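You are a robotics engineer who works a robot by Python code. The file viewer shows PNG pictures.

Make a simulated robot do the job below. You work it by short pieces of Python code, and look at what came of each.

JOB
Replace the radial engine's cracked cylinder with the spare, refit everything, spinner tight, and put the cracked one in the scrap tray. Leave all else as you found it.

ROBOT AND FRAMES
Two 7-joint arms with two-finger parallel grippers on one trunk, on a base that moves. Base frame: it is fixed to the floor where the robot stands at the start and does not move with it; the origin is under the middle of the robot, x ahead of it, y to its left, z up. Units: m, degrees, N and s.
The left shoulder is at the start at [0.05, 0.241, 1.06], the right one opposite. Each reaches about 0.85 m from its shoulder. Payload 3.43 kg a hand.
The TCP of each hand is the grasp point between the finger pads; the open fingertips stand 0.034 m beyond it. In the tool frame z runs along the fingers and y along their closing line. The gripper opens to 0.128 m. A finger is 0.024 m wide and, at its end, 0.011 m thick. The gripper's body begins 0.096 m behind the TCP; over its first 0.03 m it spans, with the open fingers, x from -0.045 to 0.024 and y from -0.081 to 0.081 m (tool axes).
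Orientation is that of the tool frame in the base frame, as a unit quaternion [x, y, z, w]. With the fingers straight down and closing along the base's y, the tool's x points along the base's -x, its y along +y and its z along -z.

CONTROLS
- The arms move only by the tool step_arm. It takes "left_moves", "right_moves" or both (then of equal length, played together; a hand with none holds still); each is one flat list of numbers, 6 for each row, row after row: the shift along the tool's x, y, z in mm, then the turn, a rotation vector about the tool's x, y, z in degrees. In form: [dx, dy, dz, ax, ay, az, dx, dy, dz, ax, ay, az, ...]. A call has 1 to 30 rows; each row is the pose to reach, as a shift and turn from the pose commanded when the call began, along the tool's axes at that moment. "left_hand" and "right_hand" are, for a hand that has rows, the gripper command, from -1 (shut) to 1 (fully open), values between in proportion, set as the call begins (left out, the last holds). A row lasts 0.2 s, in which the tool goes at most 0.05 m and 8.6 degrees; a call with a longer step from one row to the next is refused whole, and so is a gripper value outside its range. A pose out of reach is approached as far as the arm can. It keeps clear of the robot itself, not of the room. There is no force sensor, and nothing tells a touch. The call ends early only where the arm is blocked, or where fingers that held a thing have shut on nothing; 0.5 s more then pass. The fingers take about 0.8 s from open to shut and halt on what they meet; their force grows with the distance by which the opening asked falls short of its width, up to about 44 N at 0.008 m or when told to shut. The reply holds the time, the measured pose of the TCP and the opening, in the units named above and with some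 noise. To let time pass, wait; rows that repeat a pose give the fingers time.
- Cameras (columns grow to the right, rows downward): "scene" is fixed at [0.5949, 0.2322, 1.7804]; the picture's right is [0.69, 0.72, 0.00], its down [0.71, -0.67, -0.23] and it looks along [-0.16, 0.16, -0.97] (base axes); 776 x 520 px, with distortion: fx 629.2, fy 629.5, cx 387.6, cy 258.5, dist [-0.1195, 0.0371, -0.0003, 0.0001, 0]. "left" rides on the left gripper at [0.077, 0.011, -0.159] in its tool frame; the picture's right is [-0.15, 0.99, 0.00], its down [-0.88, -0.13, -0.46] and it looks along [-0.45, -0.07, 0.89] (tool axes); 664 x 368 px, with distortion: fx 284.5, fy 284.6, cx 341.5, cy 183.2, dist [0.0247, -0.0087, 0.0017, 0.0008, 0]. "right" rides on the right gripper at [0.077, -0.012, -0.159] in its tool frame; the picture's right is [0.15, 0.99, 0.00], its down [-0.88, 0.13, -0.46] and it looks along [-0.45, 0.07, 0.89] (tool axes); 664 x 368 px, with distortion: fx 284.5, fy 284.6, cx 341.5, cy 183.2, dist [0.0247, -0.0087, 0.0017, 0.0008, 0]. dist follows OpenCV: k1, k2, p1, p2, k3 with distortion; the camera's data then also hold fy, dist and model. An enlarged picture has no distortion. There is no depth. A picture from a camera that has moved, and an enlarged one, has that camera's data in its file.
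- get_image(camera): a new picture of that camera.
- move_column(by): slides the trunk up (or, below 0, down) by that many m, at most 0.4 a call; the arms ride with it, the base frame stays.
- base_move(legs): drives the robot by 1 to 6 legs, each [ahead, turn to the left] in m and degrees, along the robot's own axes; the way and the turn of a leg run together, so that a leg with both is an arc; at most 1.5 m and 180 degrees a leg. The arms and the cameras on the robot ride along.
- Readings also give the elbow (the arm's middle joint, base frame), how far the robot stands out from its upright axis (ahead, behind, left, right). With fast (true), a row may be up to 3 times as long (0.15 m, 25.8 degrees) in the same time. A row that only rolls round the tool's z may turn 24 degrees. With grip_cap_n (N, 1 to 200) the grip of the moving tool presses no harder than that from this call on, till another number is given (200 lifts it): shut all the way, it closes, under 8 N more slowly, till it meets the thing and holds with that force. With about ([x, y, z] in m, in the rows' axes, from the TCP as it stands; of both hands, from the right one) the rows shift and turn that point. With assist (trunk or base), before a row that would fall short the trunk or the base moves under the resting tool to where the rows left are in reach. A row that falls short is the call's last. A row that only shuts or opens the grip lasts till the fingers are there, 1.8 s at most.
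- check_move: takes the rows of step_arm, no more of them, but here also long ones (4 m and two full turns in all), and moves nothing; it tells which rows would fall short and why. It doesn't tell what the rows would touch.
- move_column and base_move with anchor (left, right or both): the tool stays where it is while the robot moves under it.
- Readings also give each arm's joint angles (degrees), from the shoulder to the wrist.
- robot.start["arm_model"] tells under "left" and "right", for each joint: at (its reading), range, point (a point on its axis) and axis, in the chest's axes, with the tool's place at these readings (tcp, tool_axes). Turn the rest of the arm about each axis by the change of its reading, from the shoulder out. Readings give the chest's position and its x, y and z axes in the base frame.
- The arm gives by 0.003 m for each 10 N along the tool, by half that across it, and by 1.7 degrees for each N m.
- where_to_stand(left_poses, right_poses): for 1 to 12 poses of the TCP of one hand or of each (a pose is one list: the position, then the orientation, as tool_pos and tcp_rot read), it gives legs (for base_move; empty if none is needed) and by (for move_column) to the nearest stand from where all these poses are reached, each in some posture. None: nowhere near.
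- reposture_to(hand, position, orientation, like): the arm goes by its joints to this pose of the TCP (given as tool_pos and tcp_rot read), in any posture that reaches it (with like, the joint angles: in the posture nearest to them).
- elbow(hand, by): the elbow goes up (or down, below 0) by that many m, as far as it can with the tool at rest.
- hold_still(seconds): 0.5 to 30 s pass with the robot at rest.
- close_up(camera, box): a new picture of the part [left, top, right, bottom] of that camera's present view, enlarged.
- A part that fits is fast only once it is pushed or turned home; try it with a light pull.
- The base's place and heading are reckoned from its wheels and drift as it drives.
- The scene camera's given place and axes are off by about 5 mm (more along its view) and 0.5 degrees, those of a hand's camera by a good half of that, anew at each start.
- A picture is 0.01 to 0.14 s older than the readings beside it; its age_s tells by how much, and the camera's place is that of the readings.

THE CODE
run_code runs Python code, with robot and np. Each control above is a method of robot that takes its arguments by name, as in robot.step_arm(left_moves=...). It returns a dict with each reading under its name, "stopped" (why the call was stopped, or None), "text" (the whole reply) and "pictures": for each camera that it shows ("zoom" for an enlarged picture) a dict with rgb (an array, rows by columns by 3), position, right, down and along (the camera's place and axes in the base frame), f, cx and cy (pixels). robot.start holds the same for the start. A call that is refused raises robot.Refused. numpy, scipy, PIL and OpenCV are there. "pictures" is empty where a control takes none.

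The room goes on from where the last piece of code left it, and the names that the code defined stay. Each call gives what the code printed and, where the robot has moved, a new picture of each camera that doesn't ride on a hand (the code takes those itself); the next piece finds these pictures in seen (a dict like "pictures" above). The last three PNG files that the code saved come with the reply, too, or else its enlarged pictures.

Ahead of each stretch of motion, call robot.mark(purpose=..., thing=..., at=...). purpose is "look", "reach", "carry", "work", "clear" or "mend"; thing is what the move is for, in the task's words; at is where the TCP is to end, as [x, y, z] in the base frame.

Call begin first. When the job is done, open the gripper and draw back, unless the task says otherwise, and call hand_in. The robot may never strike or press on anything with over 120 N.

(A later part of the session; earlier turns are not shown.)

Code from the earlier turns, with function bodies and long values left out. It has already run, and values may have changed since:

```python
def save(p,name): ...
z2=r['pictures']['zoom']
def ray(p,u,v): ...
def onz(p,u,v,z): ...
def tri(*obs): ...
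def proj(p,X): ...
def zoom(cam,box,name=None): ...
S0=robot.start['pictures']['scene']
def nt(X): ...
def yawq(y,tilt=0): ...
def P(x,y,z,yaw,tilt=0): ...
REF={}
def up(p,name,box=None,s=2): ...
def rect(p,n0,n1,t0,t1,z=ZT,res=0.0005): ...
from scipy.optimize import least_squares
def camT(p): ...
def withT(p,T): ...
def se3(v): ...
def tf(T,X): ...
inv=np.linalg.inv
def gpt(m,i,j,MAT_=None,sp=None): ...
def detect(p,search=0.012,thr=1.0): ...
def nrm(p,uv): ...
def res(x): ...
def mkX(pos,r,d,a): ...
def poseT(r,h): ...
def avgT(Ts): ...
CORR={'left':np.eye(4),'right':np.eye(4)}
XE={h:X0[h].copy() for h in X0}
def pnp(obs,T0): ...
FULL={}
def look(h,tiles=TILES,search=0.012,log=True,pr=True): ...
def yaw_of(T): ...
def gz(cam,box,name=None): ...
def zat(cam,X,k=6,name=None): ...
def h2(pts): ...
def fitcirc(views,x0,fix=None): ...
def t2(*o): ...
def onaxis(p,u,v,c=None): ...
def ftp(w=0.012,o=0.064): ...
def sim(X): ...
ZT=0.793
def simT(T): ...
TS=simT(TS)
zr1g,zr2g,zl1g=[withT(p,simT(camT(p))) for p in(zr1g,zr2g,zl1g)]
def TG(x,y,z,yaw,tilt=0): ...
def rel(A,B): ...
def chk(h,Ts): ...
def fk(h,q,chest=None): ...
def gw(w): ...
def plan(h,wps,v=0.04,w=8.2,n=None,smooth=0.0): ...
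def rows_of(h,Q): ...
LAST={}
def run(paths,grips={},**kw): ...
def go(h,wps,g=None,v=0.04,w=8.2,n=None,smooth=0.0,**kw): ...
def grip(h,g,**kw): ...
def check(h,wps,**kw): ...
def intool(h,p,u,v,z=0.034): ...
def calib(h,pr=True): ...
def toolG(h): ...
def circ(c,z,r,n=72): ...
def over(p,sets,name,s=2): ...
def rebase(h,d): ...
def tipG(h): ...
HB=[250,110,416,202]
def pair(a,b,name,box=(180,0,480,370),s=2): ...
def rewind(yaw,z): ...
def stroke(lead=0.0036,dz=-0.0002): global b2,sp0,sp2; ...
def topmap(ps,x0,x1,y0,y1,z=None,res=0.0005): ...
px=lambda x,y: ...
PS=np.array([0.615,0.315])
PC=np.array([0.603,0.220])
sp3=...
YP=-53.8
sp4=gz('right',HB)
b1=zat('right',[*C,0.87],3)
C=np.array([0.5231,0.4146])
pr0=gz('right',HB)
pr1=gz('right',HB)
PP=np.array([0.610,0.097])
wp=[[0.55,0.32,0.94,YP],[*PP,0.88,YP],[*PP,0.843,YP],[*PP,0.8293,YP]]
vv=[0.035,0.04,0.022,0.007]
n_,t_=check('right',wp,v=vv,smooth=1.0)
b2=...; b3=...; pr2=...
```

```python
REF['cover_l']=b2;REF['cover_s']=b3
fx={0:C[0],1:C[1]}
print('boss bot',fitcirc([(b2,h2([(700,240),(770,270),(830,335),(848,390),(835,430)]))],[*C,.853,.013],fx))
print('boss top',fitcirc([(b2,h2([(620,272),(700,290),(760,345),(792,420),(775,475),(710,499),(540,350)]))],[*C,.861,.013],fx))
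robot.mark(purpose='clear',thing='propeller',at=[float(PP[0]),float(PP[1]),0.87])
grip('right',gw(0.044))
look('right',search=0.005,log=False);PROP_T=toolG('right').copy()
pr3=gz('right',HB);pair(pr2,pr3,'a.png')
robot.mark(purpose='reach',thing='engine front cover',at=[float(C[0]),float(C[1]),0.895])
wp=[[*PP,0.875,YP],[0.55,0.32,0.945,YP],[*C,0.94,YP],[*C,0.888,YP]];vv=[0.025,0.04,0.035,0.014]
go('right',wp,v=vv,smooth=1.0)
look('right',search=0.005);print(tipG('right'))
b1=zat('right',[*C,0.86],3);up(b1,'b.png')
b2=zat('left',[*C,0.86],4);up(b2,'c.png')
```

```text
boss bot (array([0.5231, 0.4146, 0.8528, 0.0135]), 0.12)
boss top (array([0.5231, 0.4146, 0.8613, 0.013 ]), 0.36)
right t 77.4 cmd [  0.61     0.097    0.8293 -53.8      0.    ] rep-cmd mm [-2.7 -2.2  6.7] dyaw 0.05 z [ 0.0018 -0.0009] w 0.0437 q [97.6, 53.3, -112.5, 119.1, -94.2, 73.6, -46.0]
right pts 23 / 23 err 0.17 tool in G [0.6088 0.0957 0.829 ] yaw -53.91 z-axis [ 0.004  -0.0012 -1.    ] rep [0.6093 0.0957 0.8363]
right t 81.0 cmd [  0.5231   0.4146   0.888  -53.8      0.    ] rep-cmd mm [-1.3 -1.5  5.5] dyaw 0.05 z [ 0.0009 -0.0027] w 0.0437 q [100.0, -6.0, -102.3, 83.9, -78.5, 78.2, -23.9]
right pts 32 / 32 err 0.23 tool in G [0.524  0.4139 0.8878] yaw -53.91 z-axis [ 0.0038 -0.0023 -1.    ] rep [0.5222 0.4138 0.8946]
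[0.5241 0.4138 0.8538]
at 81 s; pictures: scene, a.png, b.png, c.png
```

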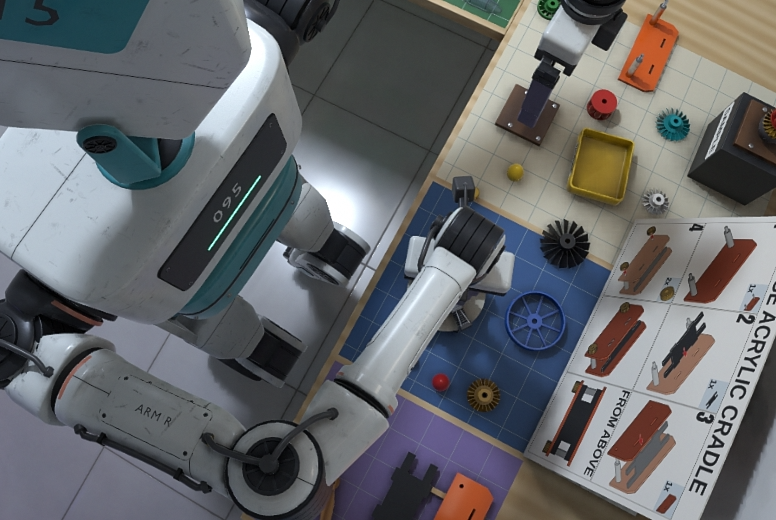

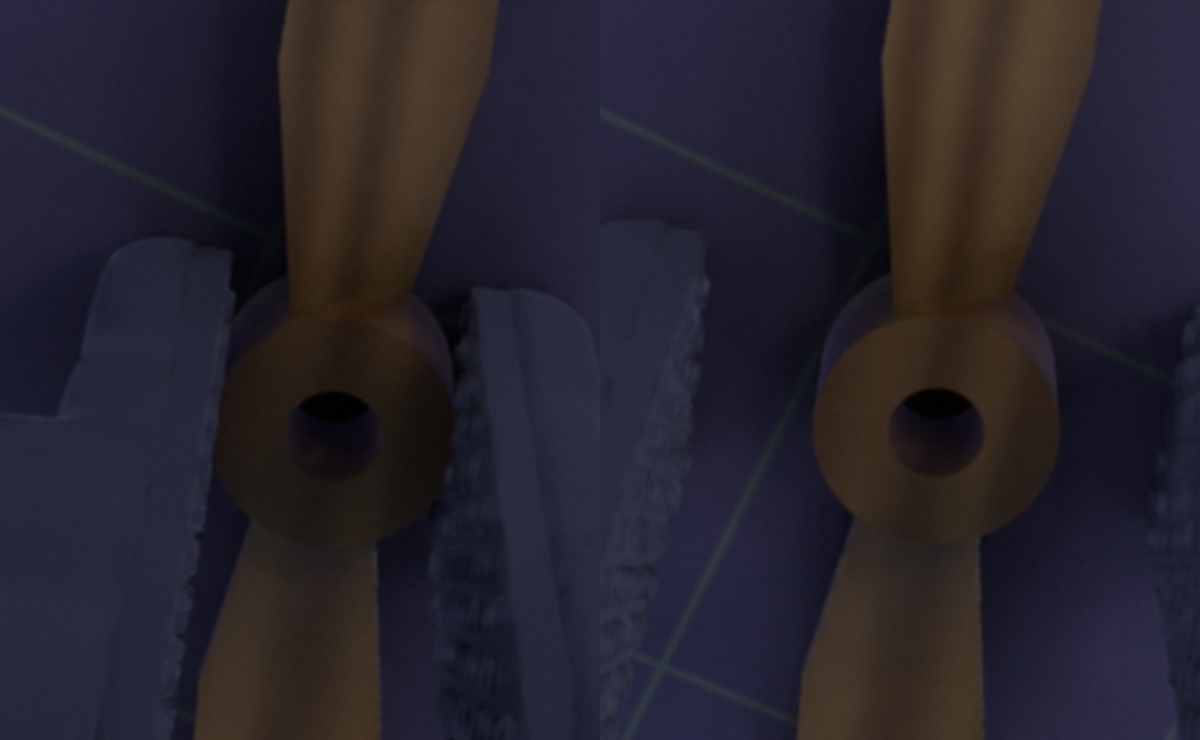

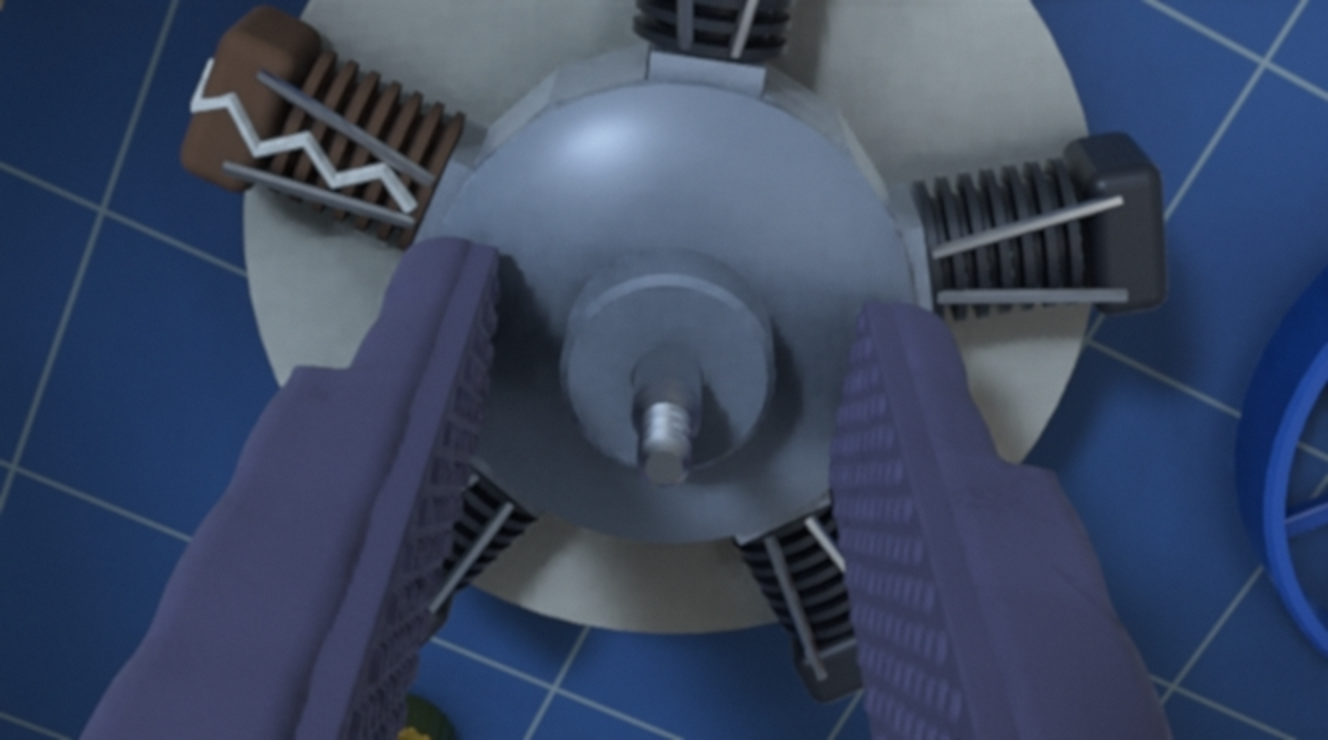

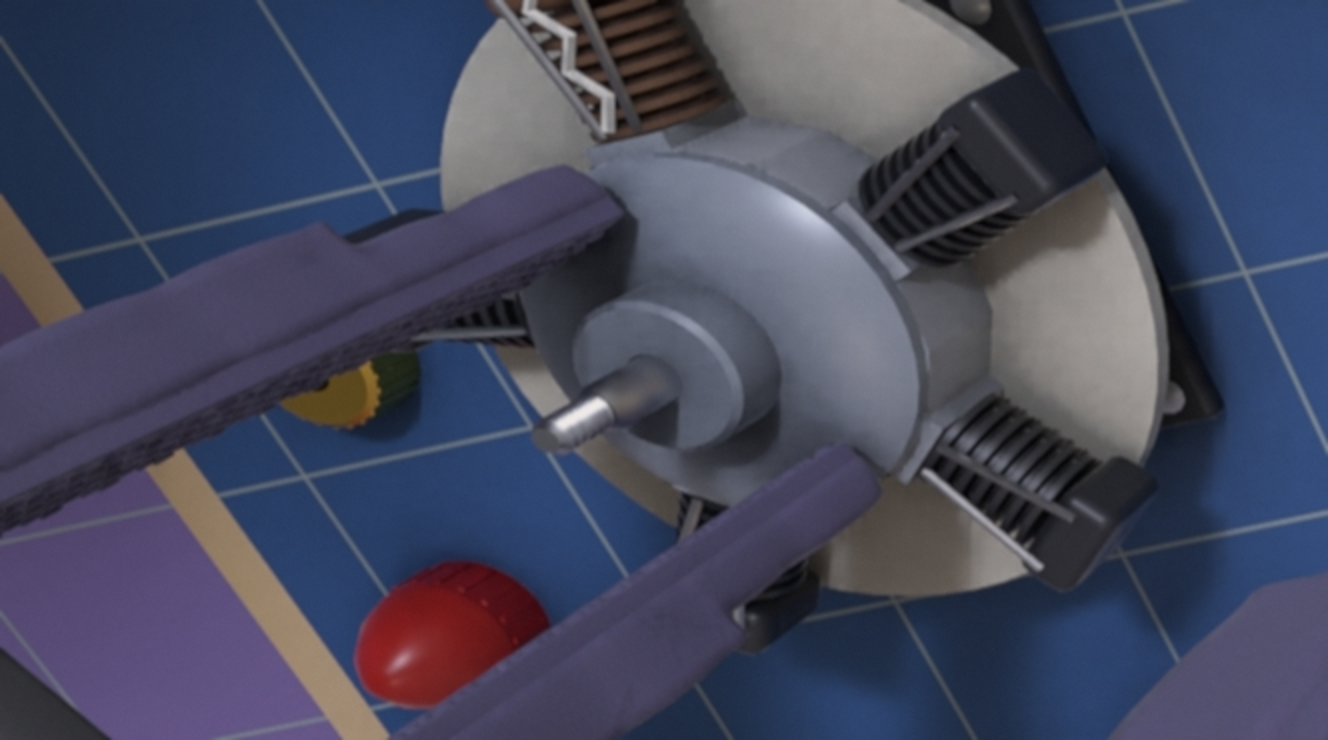

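```python
go('right',[[C[0]-0.0006,C[1]+0.0005,0.888,YP]],g=-1,n=4)
look('right',search=0.005,log=False);print(tipG('right'));COV_T0=toolG('right').copy()
cv0=gz('right',HB)
robot.mark(purpose='carry',thing='engine front cover',at=[float(PC[0]),float(PC[1]),0.846])
go('right',[[C[0]-0.0003,C[1]+0.0001,0.90,YP],[C[0]-0.0002,C[1],0.955,YP]],v=[0.006,0.011])
look('right',search=0.005);print(tipG('right'))
cv1=gz('right',HB);pair(cv0,cv1,'a.png')
look('left',search=0.005,log=False)
b2=zat('left',[*C,0.88],3.5);up(b2,'c.png')
```

```text
right t 82.4 cmd [  0.5225   0.4151   0.888  -53.8      0.    ] rep-cmd mm [-1.1 -1.4  5.7] dyaw 0.05 z [ 0.0009 -0.0027] w 0.0234 q [100.1, -6.2, -102.2, 83.8, -78.4, 78.3, -23.8]
right pts 30 / 30 err 0.25 tool in G [0.5229 0.4148 0.8885] yaw -53.90 z-axis [ 0.0042 -0.0027 -1.    ] rep [0.522  0.4144 0.8958]
[0.523  0.4147 0.8545]
right t 84.5 cmd [  0.5229   0.4146   0.955  -53.8      0.    ] rep-cmd mm [-1.   0.   5.2] dyaw 0.05 z [ 0.0009 -0.0027] w 0.0234 q [105.7, -5.3, -96.4, 82.8, -73.4, 84.6, -25.1]
right pts 29 / 29 err 0.23 tool in G [0.5234 0.4148 0.9547] yaw -53.91 z-axis [ 0.0036 -0.0019 -1.    ] rep [0.5217 0.4137 0.9623]
[0.5236 0.4148 0.9207]
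left pts 92 / 92 err 0.20 tool in G [0.4304 0.6836 1.0467] yaw 14.68 z-axis [ 0.0018 -0.0019 -1.    ] rep [0.4284 0.6825 1.0541]
at 85 s; pictures: scene, a.png, c.png
```

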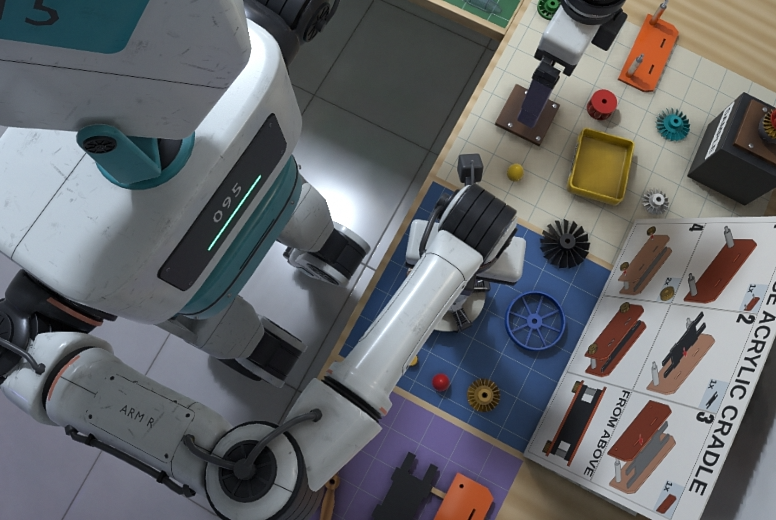

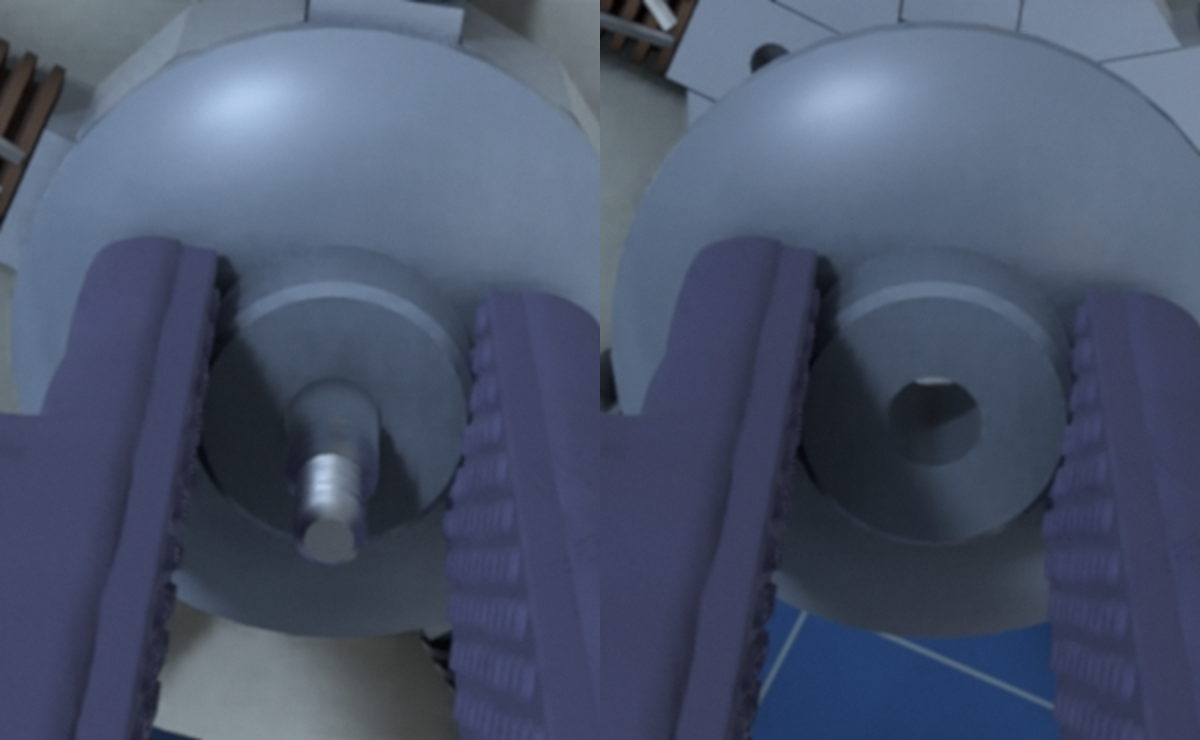

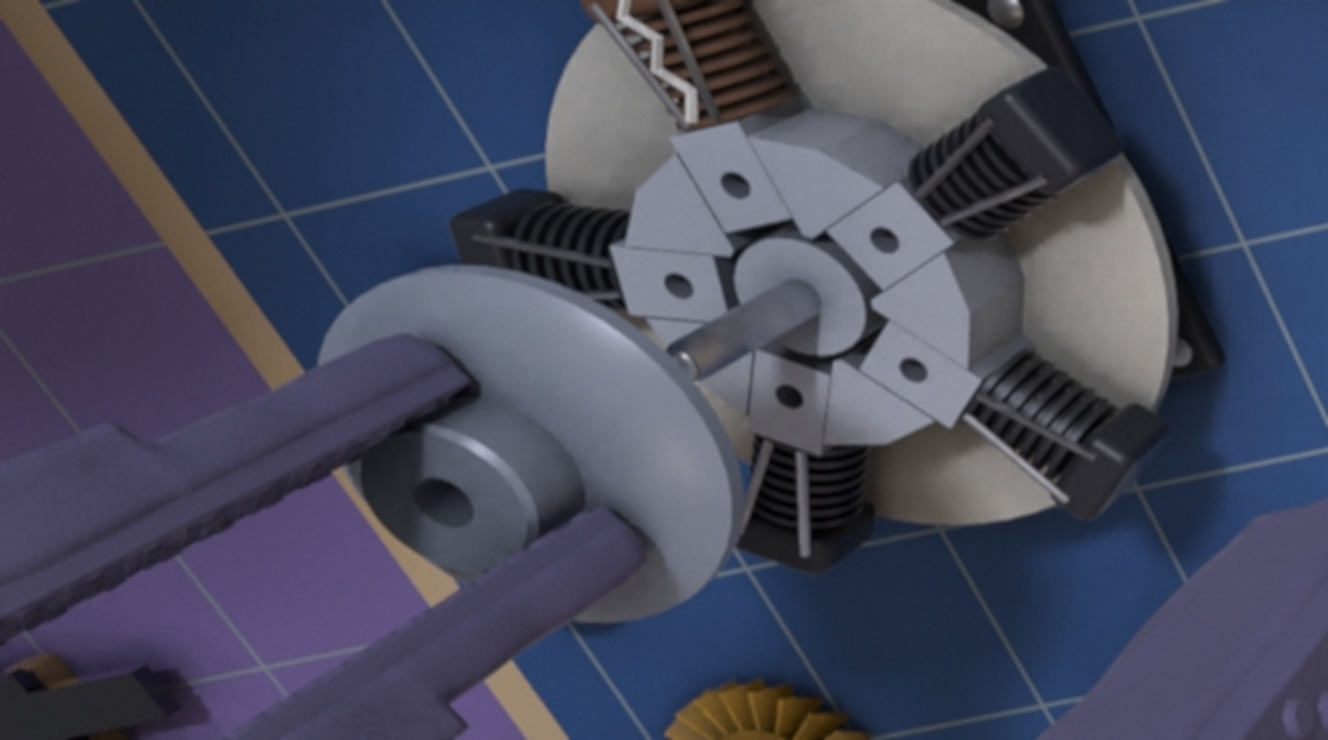

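```python
wp=[[0.56,0.33,0.945,YP],[*PC,0.89,YP],[*PC,0.853,YP],[*PC,0.8395,YP]];vv=[0.03,0.035,0.022,0.007]
n_,t_=check('right',wp,v=vv,smooth=1.0);print(n_,t_)
if 'short' not in t_:
    go('right',wp,v=vv,smooth=1.0)
    look('right',search=0.005);print(tipG('right'))
    cv2_=gz('right',HB);pair(cv1,cv2_,'a.png')
    look('left',search=0.005,log=False)
    b2=zat('left',[0.505,0.408,0.84],5);up(b2,'b.png')
    b3=zat('scene',[*C,0.86],6);up(b3,'c.png')
```

```text
12 every row is in reach
right t 87.4 cmd [  0.603    0.22     0.8395 -53.8      0.    ] rep-cmd mm [-3.  -1.5  7.3] dyaw -0.10 z [ 0.0018 -0.0009] w 0.0233 q [97.6, 29.9, -109.5, 108.1, -88.7, 73.3, -34.6]
right pts 22 / 22 err 0.24 tool in G [0.6021 0.2195 0.8402] yaw -53.89 z-axis [ 0.0043 -0.0005 -1.    ] rep [0.6019 0.2207 0.8479]
[0.6022 0.2195 0.8062]
left pts 94 / 94 err 0.19 tool in G [0.4305 0.6836 1.047 ] yaw 14.68 z-axis [ 0.0021 -0.0016 -1.    ] rep [0.4285 0.6825 1.0545]
at 87 s; pictures: scene, a.png, b.png, c.png
```

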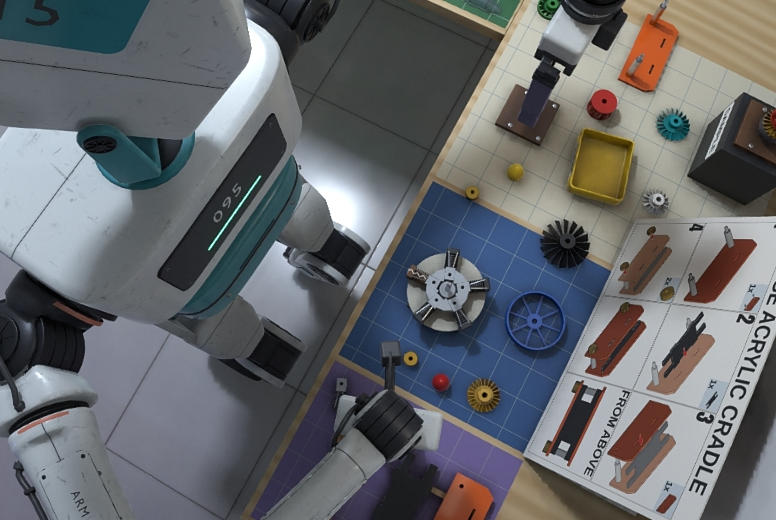

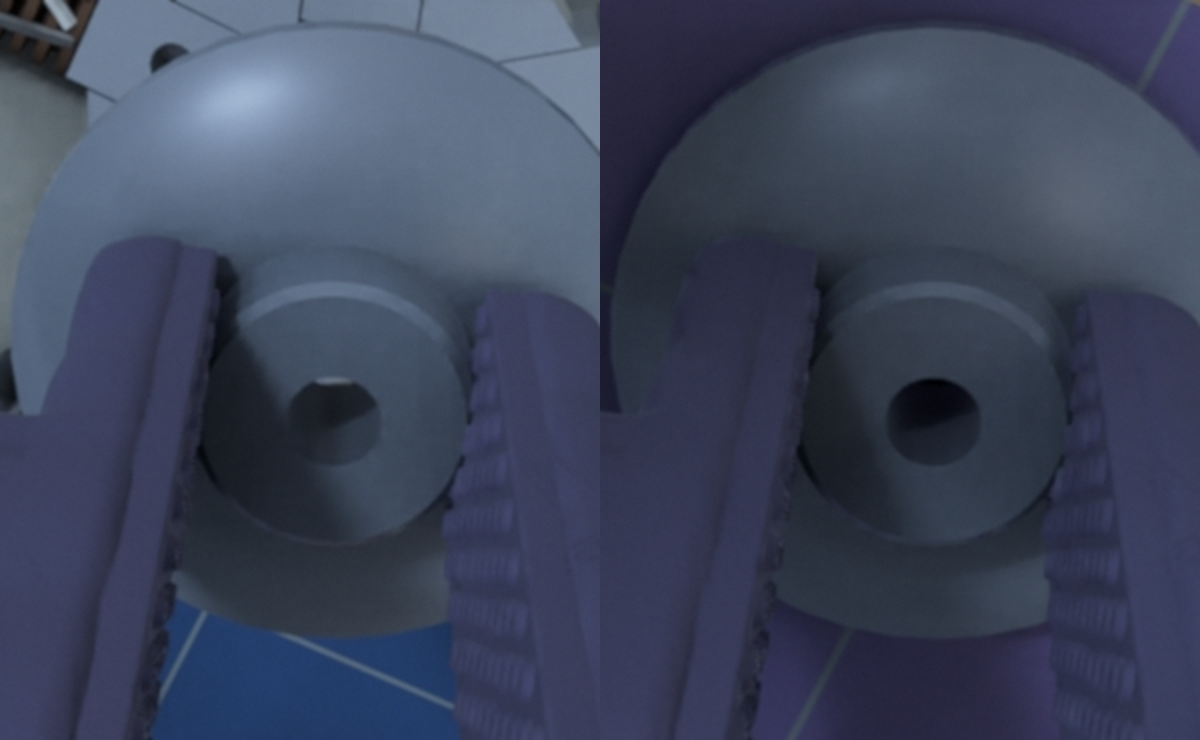

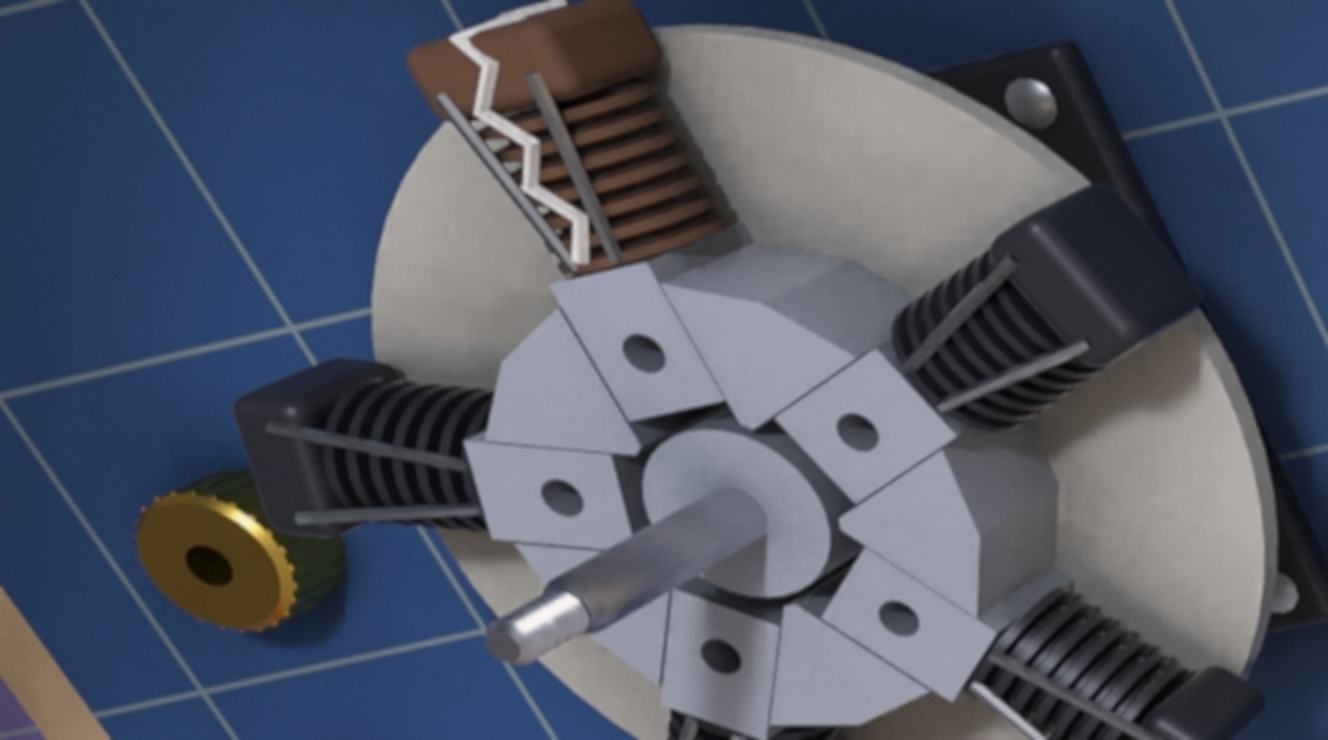

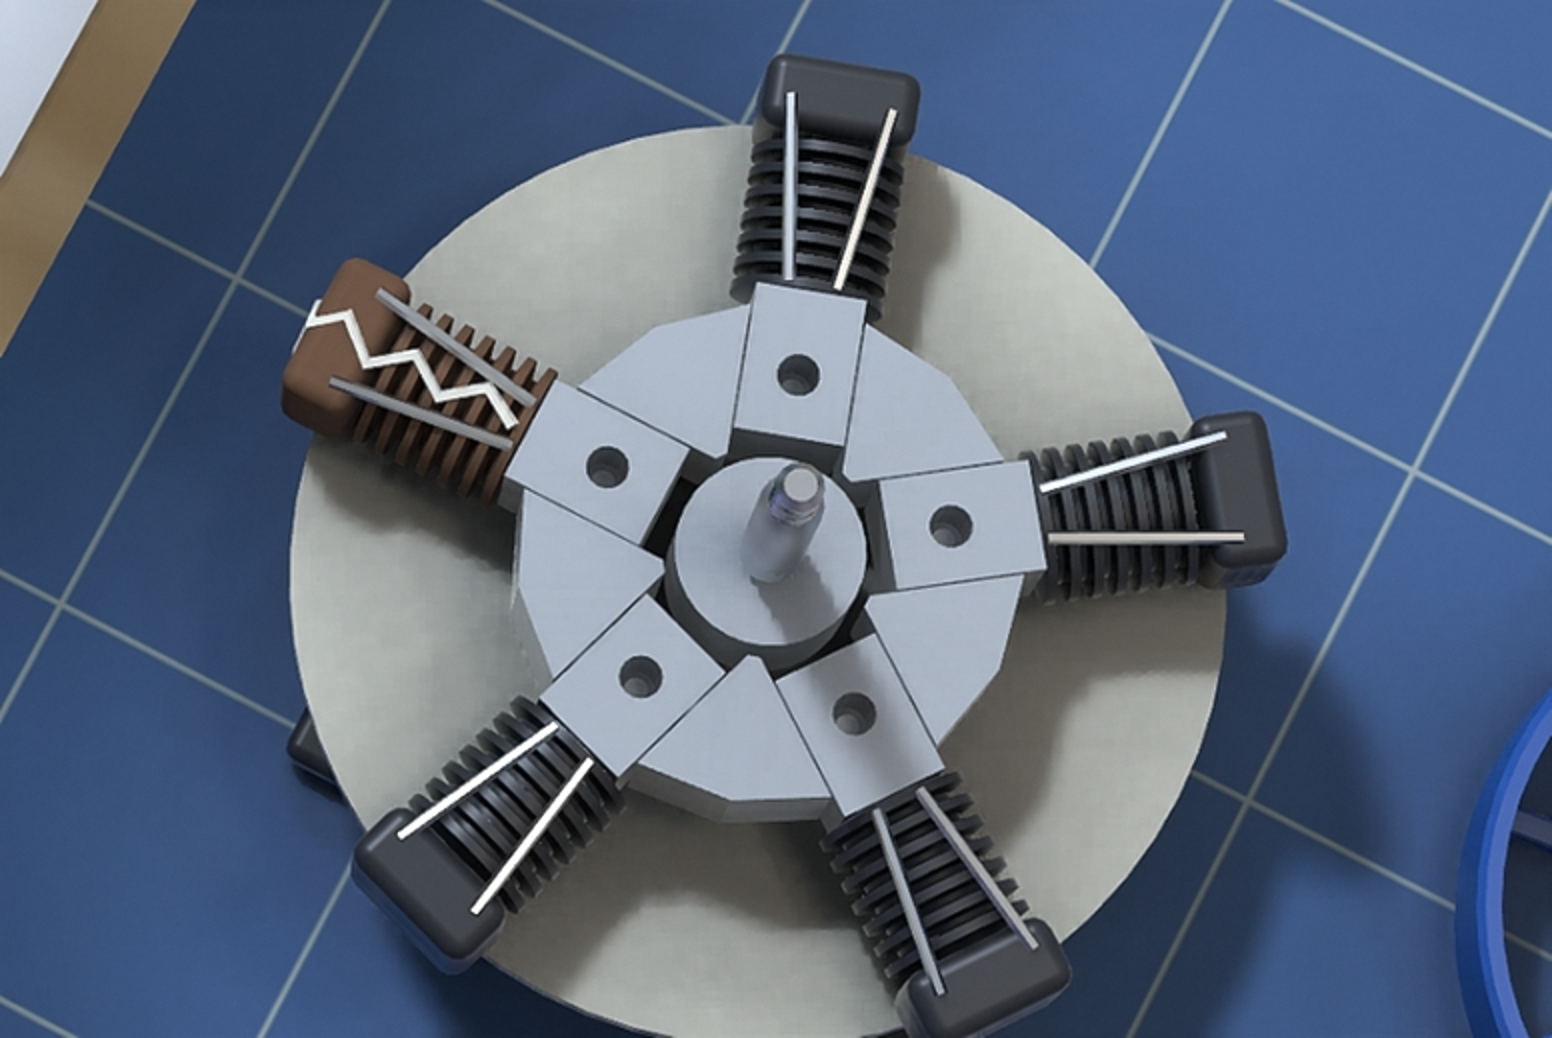

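```python
REF['open_l']=b2;REF['open_s']=b3
cs=[t2((b3,*a),(b2,*b)) for a,b in zip([(556,380),(505,474),(688,448),(641,545),(607,467)],[(648,264),(551,285),(724,401),(632,422),(644,353)])]
for c in cs: print(c)
hs=np.array([t2((b3,*a),(b2,*b))[0] for a,b in zip([(607,467),(798,375),(951,526),(854,713),(641,677)],[(644,353),(858,432),(899,618),(721,656),(562,497)])])
print(hs,hs.mean(0));dd=hs-hs.mean(0);print(np.linalg.norm(dd[:,:2],axis=1),(np.degrees(np.arctan2(dd[:,1],dd[:,0]))+72*np.arange(5))%360)
cs=np.array([c[0] for c in cs]);d=cs[2]+cs[3]-cs[0]-cs[1];print('dir',np.degrees(np.arctan2(d[1],d[0])),np.linalg.norm(d)/2,np.linalg.norm(cs[0]-cs[1]))
AX=18.3;ea=np.array([np.cos(np.radians(AX)),np.sin(np.radians(AX)),0]);eb=np.array([-ea[1],ea[0],0])
def eng(X): X=np.array(X)-[*C,0];return np.round(np.array([X@ea,X@eb,X[2]]),4)
for nm,uv,z in[('head',(345,260),.839),('head',(410,285),.839),('head',(283,380),.839),('fin',(556,371),.832),('fin',(495,504),.832),('fin',(423,305),.832),('fin',(358,442),.832)]: print(nm,eng(onz(b3,*h2([uv])[0],z)))
z2g=withT(z2,TS)
sp=np.array([tri((z2g,*a),(zr2g,*b))[0] for a,b in zip([(202,217),(255,221),(250,294),(195,290),(225.5,249.5)],[(361,134),(377,166),(323,193),(306,160),(345,161.5)])]);print(sp)
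sp=np.array([onz(z2g,*a,0.812) for a in [(202,217),(255,221),(250,294),(195,290),(225.5,249.5),(187,386),(237,391)]]);print(sp)
d=sp[4]-(sp[5]+sp[6])/2;print(np.degrees(np.arctan2(d[1],d[0])));d=sp[0]+sp[1]-sp[2]-sp[3];print(np.degrees(np.arctan2(d[1],d[0])))
b1=zat('right',sp[2],3.5);up(b1,'a.png')
b4=zat('right',[*C,0.84],3);up(b4,'b.png')
```

```text
(array([0.489 , 0.4106, 0.8421]), [np.float64(0.1), np.float64(0.1)])
(array([0.4932, 0.3975, 0.8422]), [np.float64(0.0), np.float64(0.0)])
(array([0.5068, 0.4165, 0.8425]), [np.float64(0.1), np.float64(0.1)])
(array([0.5114, 0.4035, 0.8422]), [np.float64(0.0), np.float64(0.0)])
(array([0.5014, 0.4074, 0.8423]), [np.float64(0.0), np.float64(0.0)])
[[0.5014 0.4074 0.8423]
 [0.5096 0.4332 0.8422]
 [0.5366 0.4334 0.8422]
 [0.5451 0.4078 0.8424]
 [0.5234 0.3917 0.8423]] [0.5232 0.4147 0.8423]
[0.023  0.023  0.023  0.0229 0.023 ] [198.4259 198.3227 198.3372 198.4287 198.3845]
dir 18.198629533697595 0.01899537388671292 0.013799310607786558
head [-0.0647  0.0089  0.839 ]
head [-0.0559  0.0099  0.839 ]
head [-0.0644 -0.0087  0.839 ]
fin [-0.0347  0.0101  0.832 ]
fin [-0.0336 -0.0089  0.832 ]
fin [-0.0537  0.0098  0.832 ]
fin [-0.0528 -0.01    0.832 ]
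[[0.5029 0.2062 0.814 ]
 [0.5136 0.215  0.813 ]
 [0.5264 0.2013 0.8119]
 [0.5154 0.1921 0.8127]
 [0.5135 0.2046 0.8131]]
[[0.5031 0.2055 0.812 ]
 [0.5135 0.2149 0.812 ]
 [0.5265 0.2012 0.812 ]
 [0.5158 0.1914 0.812 ]
 [0.5136 0.2043 0.812 ]
 [0.5324 0.1733 0.812 ]
 [0.5424 0.1819 0.812 ]]
131.74035421335444
132.608627129687
at 87 s; pictures: a.png, b.png
```

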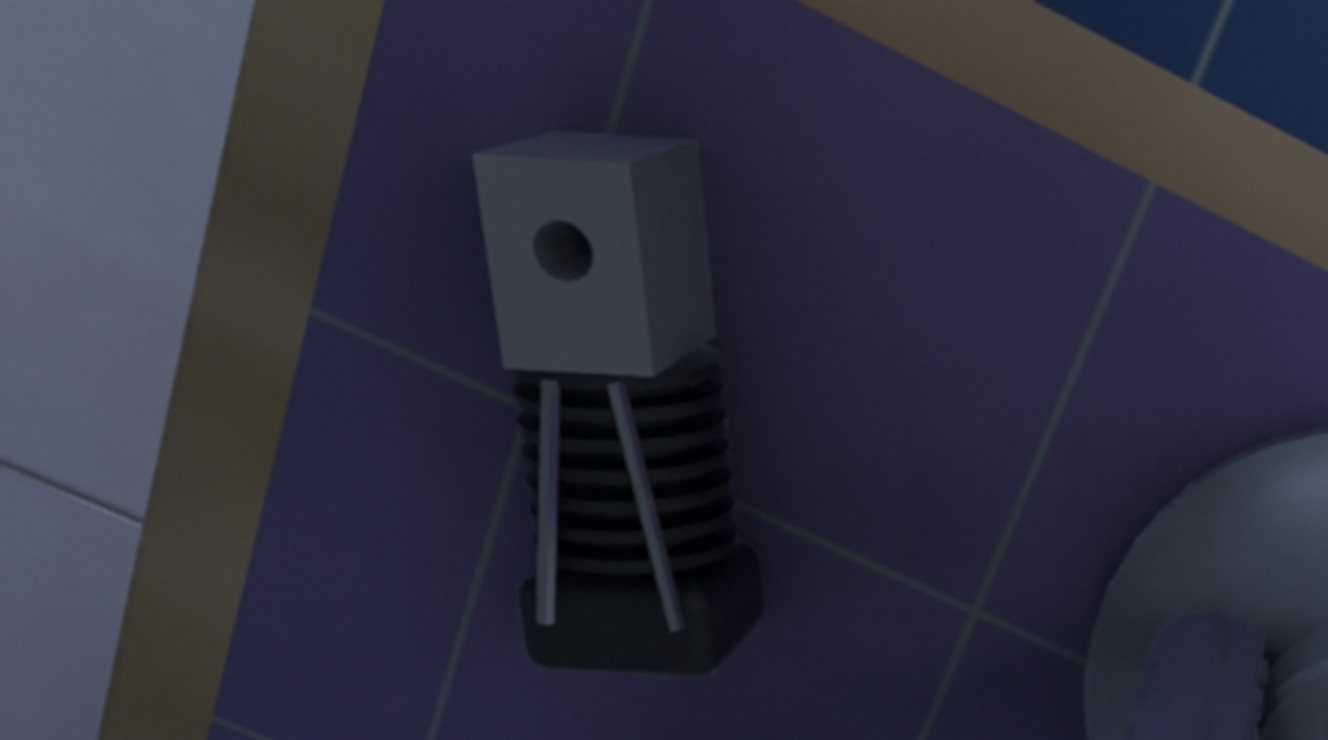

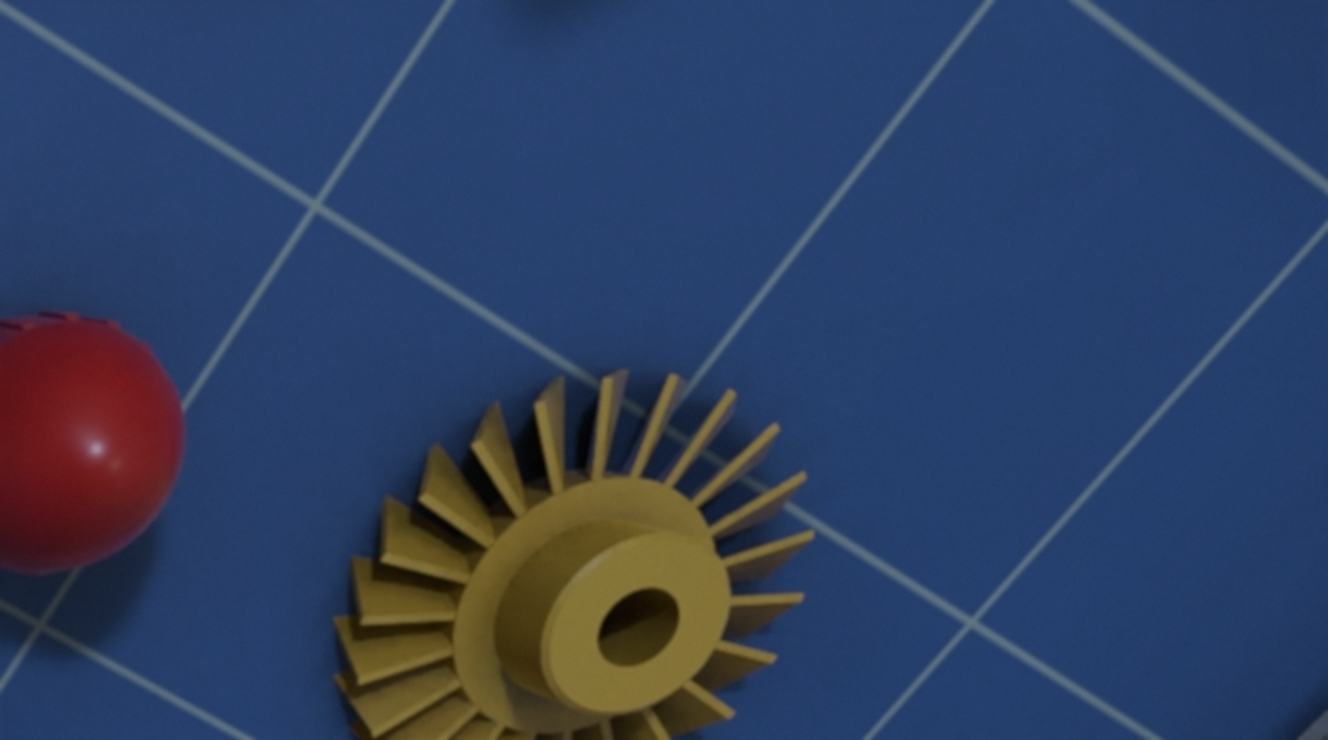

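```python
C=np.array([0.5232,0.4147]);AX=18.38
ea=np.array([np.cos(np.radians(AX)),np.sin(np.radians(AX)),0]);eb=np.array([-ea[1],ea[0],0])
sp=np.array([tri((z2g,*a),(b1,*h2([b])[0]))[0] for a,b in zip([(202,217),(255,221),(250,294),(195,290),(225.5,249.5),(187,386),(237,391)],[(473,155),(630,163),(653,376),(504,366),(563,251),(546,621),(676,627)])]);print(sp)
sq=np.array([onz(b1,*h2([b])[0],0.8127) for b in [(473,155),(630,163),(653,376),(504,366),(563,251)]]);print(sq)
d=sp[4]-(sp[5]+sp[6])/2;print(np.degrees(np.arctan2(d[1],d[0])));d=sq[0]+sq[1]-sq[2]-sq[3];print(np.degrees(np.arctan2(d[1],d[0])))
print('bottom',[onz(b1,*h2([b])[0],ZT) for b in[(555,131),(696,139)]])
Sg=withT(S0,TS);print('cam edge',[tf(inv(toolG('right')),onz(Sg,*uv,1.01)) for uv in[(382,342),(399,342),(335,397),(440,410),(436,452)]])
GC=C-0.050*ea[:2]
print(check('left',[[0.46,0.52,1.03,17],[*GC,0.95,AX],[*GC,0.86,AX]]))
for w_ in[(0.49,0.66,0.95,AX),(0.47,0.66,1.0,AX),(0.48,0.66,0.97,0),(0.48,0.66,0.97,10)]:
    p=withT(FULL['left'],TG(*w_)@XE['left']);print(w_,proj(p,[[*(C-0.065*ea[:2]),0.86],[*(C-0.023*ea[:2]),0.84],[*C,0.90]]).round().tolist())
```

```text
[[0.503  0.2056 0.8125]
 [0.5134 0.215  0.8124]
 [0.5263 0.2013 0.814 ]
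 [0.5155 0.1915 0.8123]
 [0.5135 0.2044 0.8126]
 [0.5324 0.1734 0.8131]
 [0.5422 0.182  0.813 ]]
[[0.5029 0.2057 0.8127]
 [0.5133 0.2151 0.8127]
 [0.5259 0.2008 0.8127]
 [0.5153 0.1917 0.8127]
 [0.5134 0.2044 0.8127]]
131.76174048180508
131.3976030972515
bottom [array([0.5029, 0.2058, 0.793 ]), array([0.5132, 0.215 , 0.793 ])]
cam edge [array([ 0.0933, -0.0238, -0.1701]), array([ 0.097 , -0.0036, -0.1701]), array([ 0.0191, -0.0668, -0.1701]), array([ 0.0264,  0.0581, -0.1697]), array([-0.0221,  0.0615, -0.1695])]
(12, 'left hand would fall short: row 10, 11, 12 (row 10: joint 1, 2 at its end (1 is at the shoulder); short by 0.023 m and 0.0 degrees; another posture of the arm reaches the last pose; with assist the robot looks for a place from which the rows are in reach)')
(0.49, 0.66, 0.95, 18.38) [[8.0, 39.0], [62.0, 90.0], [11.0, 136.0]]
(0.47, 0.66, 1.0, 18.38) [[69.0, 61.0], [107.0, 101.0], [73.0, 139.0]]
(0.48, 0.66, 0.97, 0) [[71.0, 146.0], [119.0, 172.0], [93.0, 218.0]]
(0.48, 0.66, 0.97, 10) [[49.0, 98.0], [97.0, 134.0], [63.0, 179.0]]
at 87 s; pictures: scene
```

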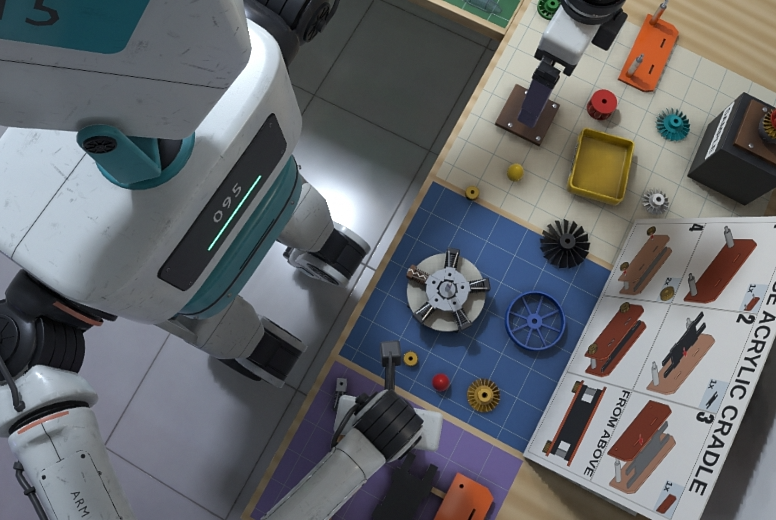

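```python
def chestT(dz=0):
    r=LAST['r'];T=np.eye(4);T[:3,:3]=np.array(r['chest axes']).T;T[:3,3]=r['chest position'];T[2,3]+=dz;return T
def ikfam(h,T,q0,dz=0,j=1,vals=()):
    Tt=inv(chestT(dz))@inv(CORR[h])@T;out=[];q=np.array(q0,float)
    for v in vals:
        def f(q): d=rel(fk(h,q)[0],Tt);return np.r_[d[:3],d[3:]*4,(q[j]-v)*3]
        s=least_squares(f,q)
        if s.cost<0.5:
            q=s.x;out.append(np.r_[q.round(0),tf(chestT(dz),fk(h,q)[1][3]).round(2)])
    return np.array(out)
ql=LAST['r']['left_joint angles'];print(ql)
np.set_printoptions(linewidth=160)
for dz in(0,-0.06):
    print(dz);print(ikfam('left',TG(*GC,0.86,AX),ql,dz,1,range(110,150,5)))
    print(ikfam('left',TG(*GC,0.86,AX),[90,50,110,120,90,-90,0],dz,0,range(60,171,15)))
print(robot.where_to_stand(left_poses=[P(GC[0],GC[1],0.867,AX)])['text'])
```

```text
[-10.2, 114.7, 23.7, 111.8, 117.0, -91.7, 29.7]
0
[]
[[  60.     30.    293.    125.     72.   -110.     90.      0.36    0.66    1.01]
 [  75.     34.    278.    125.     79.    -96.     93.      0.38    0.68    1.07]
 [  90.     34.    262.    125.     86.    -84.     95.      0.38    0.68    1.14]
 [ 105.     30.    247.    125.     92.    -70.     95.      0.39    0.67    1.2 ]
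 [ 120.     22.    231.    125.    101.    -54.     93.      0.39    0.63    1.28]
 [ 135.      7.    216.    125.    120.    -34.     82.      0.38    0.55    1.35]
 [ 150.    -23.    199.    125.    205.    -21.      8.      0.35    0.38    1.38]]
-0.06
[]
[[  60.     24.    306.    125.     78.   -122.     92.      0.38    0.64    0.95]
 [  75.     31.    290.    125.     86.   -107.     95.      0.39    0.67    1.02]
 [  90.     34.    275.    125.     93.    -94.     95.      0.38    0.68    1.08]
 [ 105.     34.    259.    125.     99.    -81.     93.      0.38    0.68    1.15]
 [ 120.     29.    244.    125.    107.    -68.     90.      0.37    0.66    1.21]
 [ 135.     20.    229.    125.    119.    -52.     83.      0.35    0.61    1.28]
 [ 150.      3.    213.    125.    147.    -35.     60.      0.33    0.51    1.34]
 [ 165.    -30.    196.    125.    221.    -38.     -6.      0.29    0.33    1.33]]
legs: []
by: 0.0
at 87 s; pictures: scene
```

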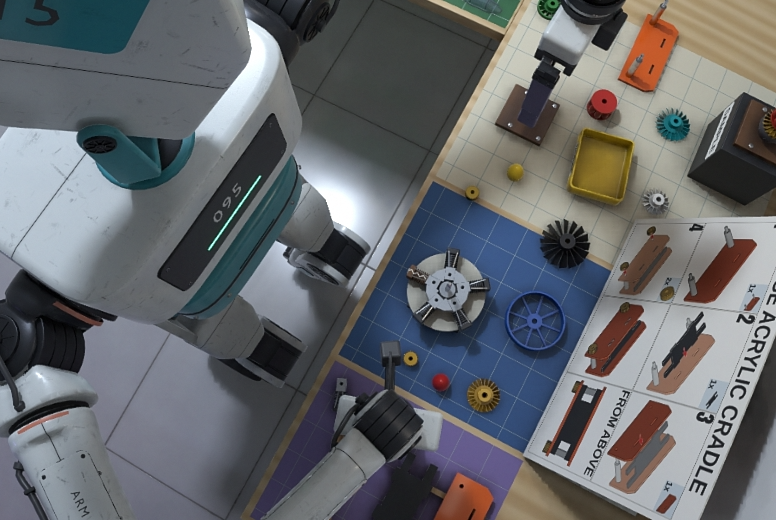

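```python
def simpath(h,q0,q1):
    for a in np.linspace(0,1,11):
        T,pts=fk(h,np.array(q0)*(1-a)+np.array(q1)*a);W=CORR[h]@chestT();T=W@T
        print('%.1f'%a,T[:3,3].round(3),'z',T[:3,2].round(2),'tips',tf(T,[0,.07,.034]).round(3),tf(T,[0,-.07,.034]).round(3),'elb',tf(W,pts[3]).round(2))
for z in(0.98,):
    F=ikfam('left',TG(*GC,z,AX),[90,34,-98,125,86,-84,95],0,0,range(90,136,10));print(F)
    for i in(1,3): simpath('left',ql,F[i][:7])
print('rod',sim([0.408,0.7432,0.9682]))
```

```text
[[  90.     32.    -73.    123.     99.   -104.     96.      0.39    0.68    1.15]
 [ 100.     34.    -83.    123.    104.    -96.     94.      0.38    0.68    1.19]
 [ 110.     34.    -94.    123.    108.    -87.     92.      0.37    0.68    1.23]
 [ 120.     33.   -104.    123.    113.    -79.     89.      0.36    0.67    1.27]
 [ 130.     30.   -115.    123.    119.    -71.     84.      0.34    0.65    1.31]]
0.0 [0.432 0.685 1.047] z [ 0.  0. -1.] tips [0.414 0.753 1.013] [0.45  0.617 1.013] elb [0.14 0.74 1.26]
0.1 [0.416 0.694 1.029] z [ 0.05 -0.1  -0.99] tips [0.389 0.754 0.987] [0.447 0.627 1.002] elb [0.11 0.76 1.23]
0.2 [0.413 0.684 1.007] z [ 0.08 -0.2  -0.98] tips [0.38  0.735 0.958] [0.452 0.619 0.989] elb [0.1  0.76 1.18]
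0.3 [0.421 0.66  0.987] z [ 0.11 -0.31 -0.95] tips [0.386 0.703 0.933] [0.465 0.596 0.977] elb [0.11 0.77 1.14]
0.4 [0.438 0.622 0.974] z [ 0.11 -0.4  -0.91] tips [0.401 0.659 0.916] [0.482 0.558 0.969] elb [0.13 0.77 1.1 ]
0.5 [0.456 0.576 0.969] z [ 0.08 -0.45 -0.89] tips [0.42  0.611 0.909] [0.498 0.511 0.968] elb [0.17 0.77 1.08]
0.6 [0.471 0.527 0.971] z [ 0.03 -0.47 -0.88] tips [0.436 0.563 0.912] [0.509 0.459 0.97 ] elb [0.21 0.76 1.07]
0.7 [0.48  0.479 0.976] z [-0.01 -0.43 -0.9 ] tips [0.446 0.521 0.919] [0.512 0.409 0.972] elb [0.26 0.75 1.08]
0.8 [0.481 0.439 0.981] z [-0.04 -0.34 -0.94] tips [0.451 0.488 0.929] [0.508 0.367 0.97 ] elb [0.31 0.74 1.1 ]
0.9 [0.478 0.411 0.983] z [-0.04 -0.19 -0.98] tips [0.452 0.469 0.938] [0.501 0.34  0.961] elb [0.35 0.71 1.13]
1.0 [0.475 0.4   0.982] z [-0.  0. -1.] tips [0.452 0.466 0.948] [0.497 0.333 0.947] elb [0.38 0.68 1.18]
0.0 [0.432 0.685 1.047] z [ 0.  0. -1.] tips [0.414 0.753 1.013] [0.45  0.617 1.013] elb [0.14 0.74 1.26]
0.1 [0.42  0.691 1.029] z [ 0.07 -0.12 -0.99] tips [0.393 0.75  0.986] [0.451 0.624 1.005] elb [0.11 0.75 1.23]
0.2 [0.423 0.677 1.009] z [ 0.14 -0.25 -0.96] tips [0.392 0.725 0.956] [0.463 0.611 0.996] elb [0.1  0.76 1.18]
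0.3 [0.439 0.644 0.993] z [ 0.18 -0.37 -0.91] tips [0.408 0.683 0.933] [0.482 0.579 0.99 ] elb [0.11 0.77 1.14]
0.4 [0.46  0.597 0.986] z [ 0.18 -0.48 -0.86] tips [0.43  0.63  0.922] [0.503 0.532 0.991] elb [0.14 0.77 1.11]
0.5 [0.48  0.542 0.988] z [ 0.14 -0.55 -0.82] tips [0.451 0.572 0.922] [0.518 0.475 0.997] elb [0.18 0.77 1.09]
0.6 [0.491 0.485 0.994] z [ 0.08 -0.56 -0.82] tips [0.464 0.517 0.929] [0.524 0.416 1.004] elb [0.23 0.77 1.09]
0.7 [0.492 0.435 0.999] z [ 0.02 -0.52 -0.86] tips [0.466 0.473 0.936] [0.519 0.362 1.004] elb [0.28 0.75 1.11]
0.8 [0.485 0.4   0.998] z [-0.03 -0.41 -0.91] tips [0.461 0.447 0.94 ] [0.507 0.325 0.993] elb [0.32 0.73 1.15]
0.9 [0.478 0.386 0.99 ] z [-0.03 -0.23 -0.97] tips [0.455 0.443 0.942] [0.498 0.313 0.971] elb [0.35 0.71 1.2 ]
1.0 [0.475 0.397 0.981] z [ 0.   -0.01 -1.  ] tips [0.453 0.463 0.946] [0.498 0.331 0.948] elb [0.36 0.67 1.26]
rod [0.4003 0.7325 0.9764]
at 87 s; pictures: none, as the robot has not moved
```

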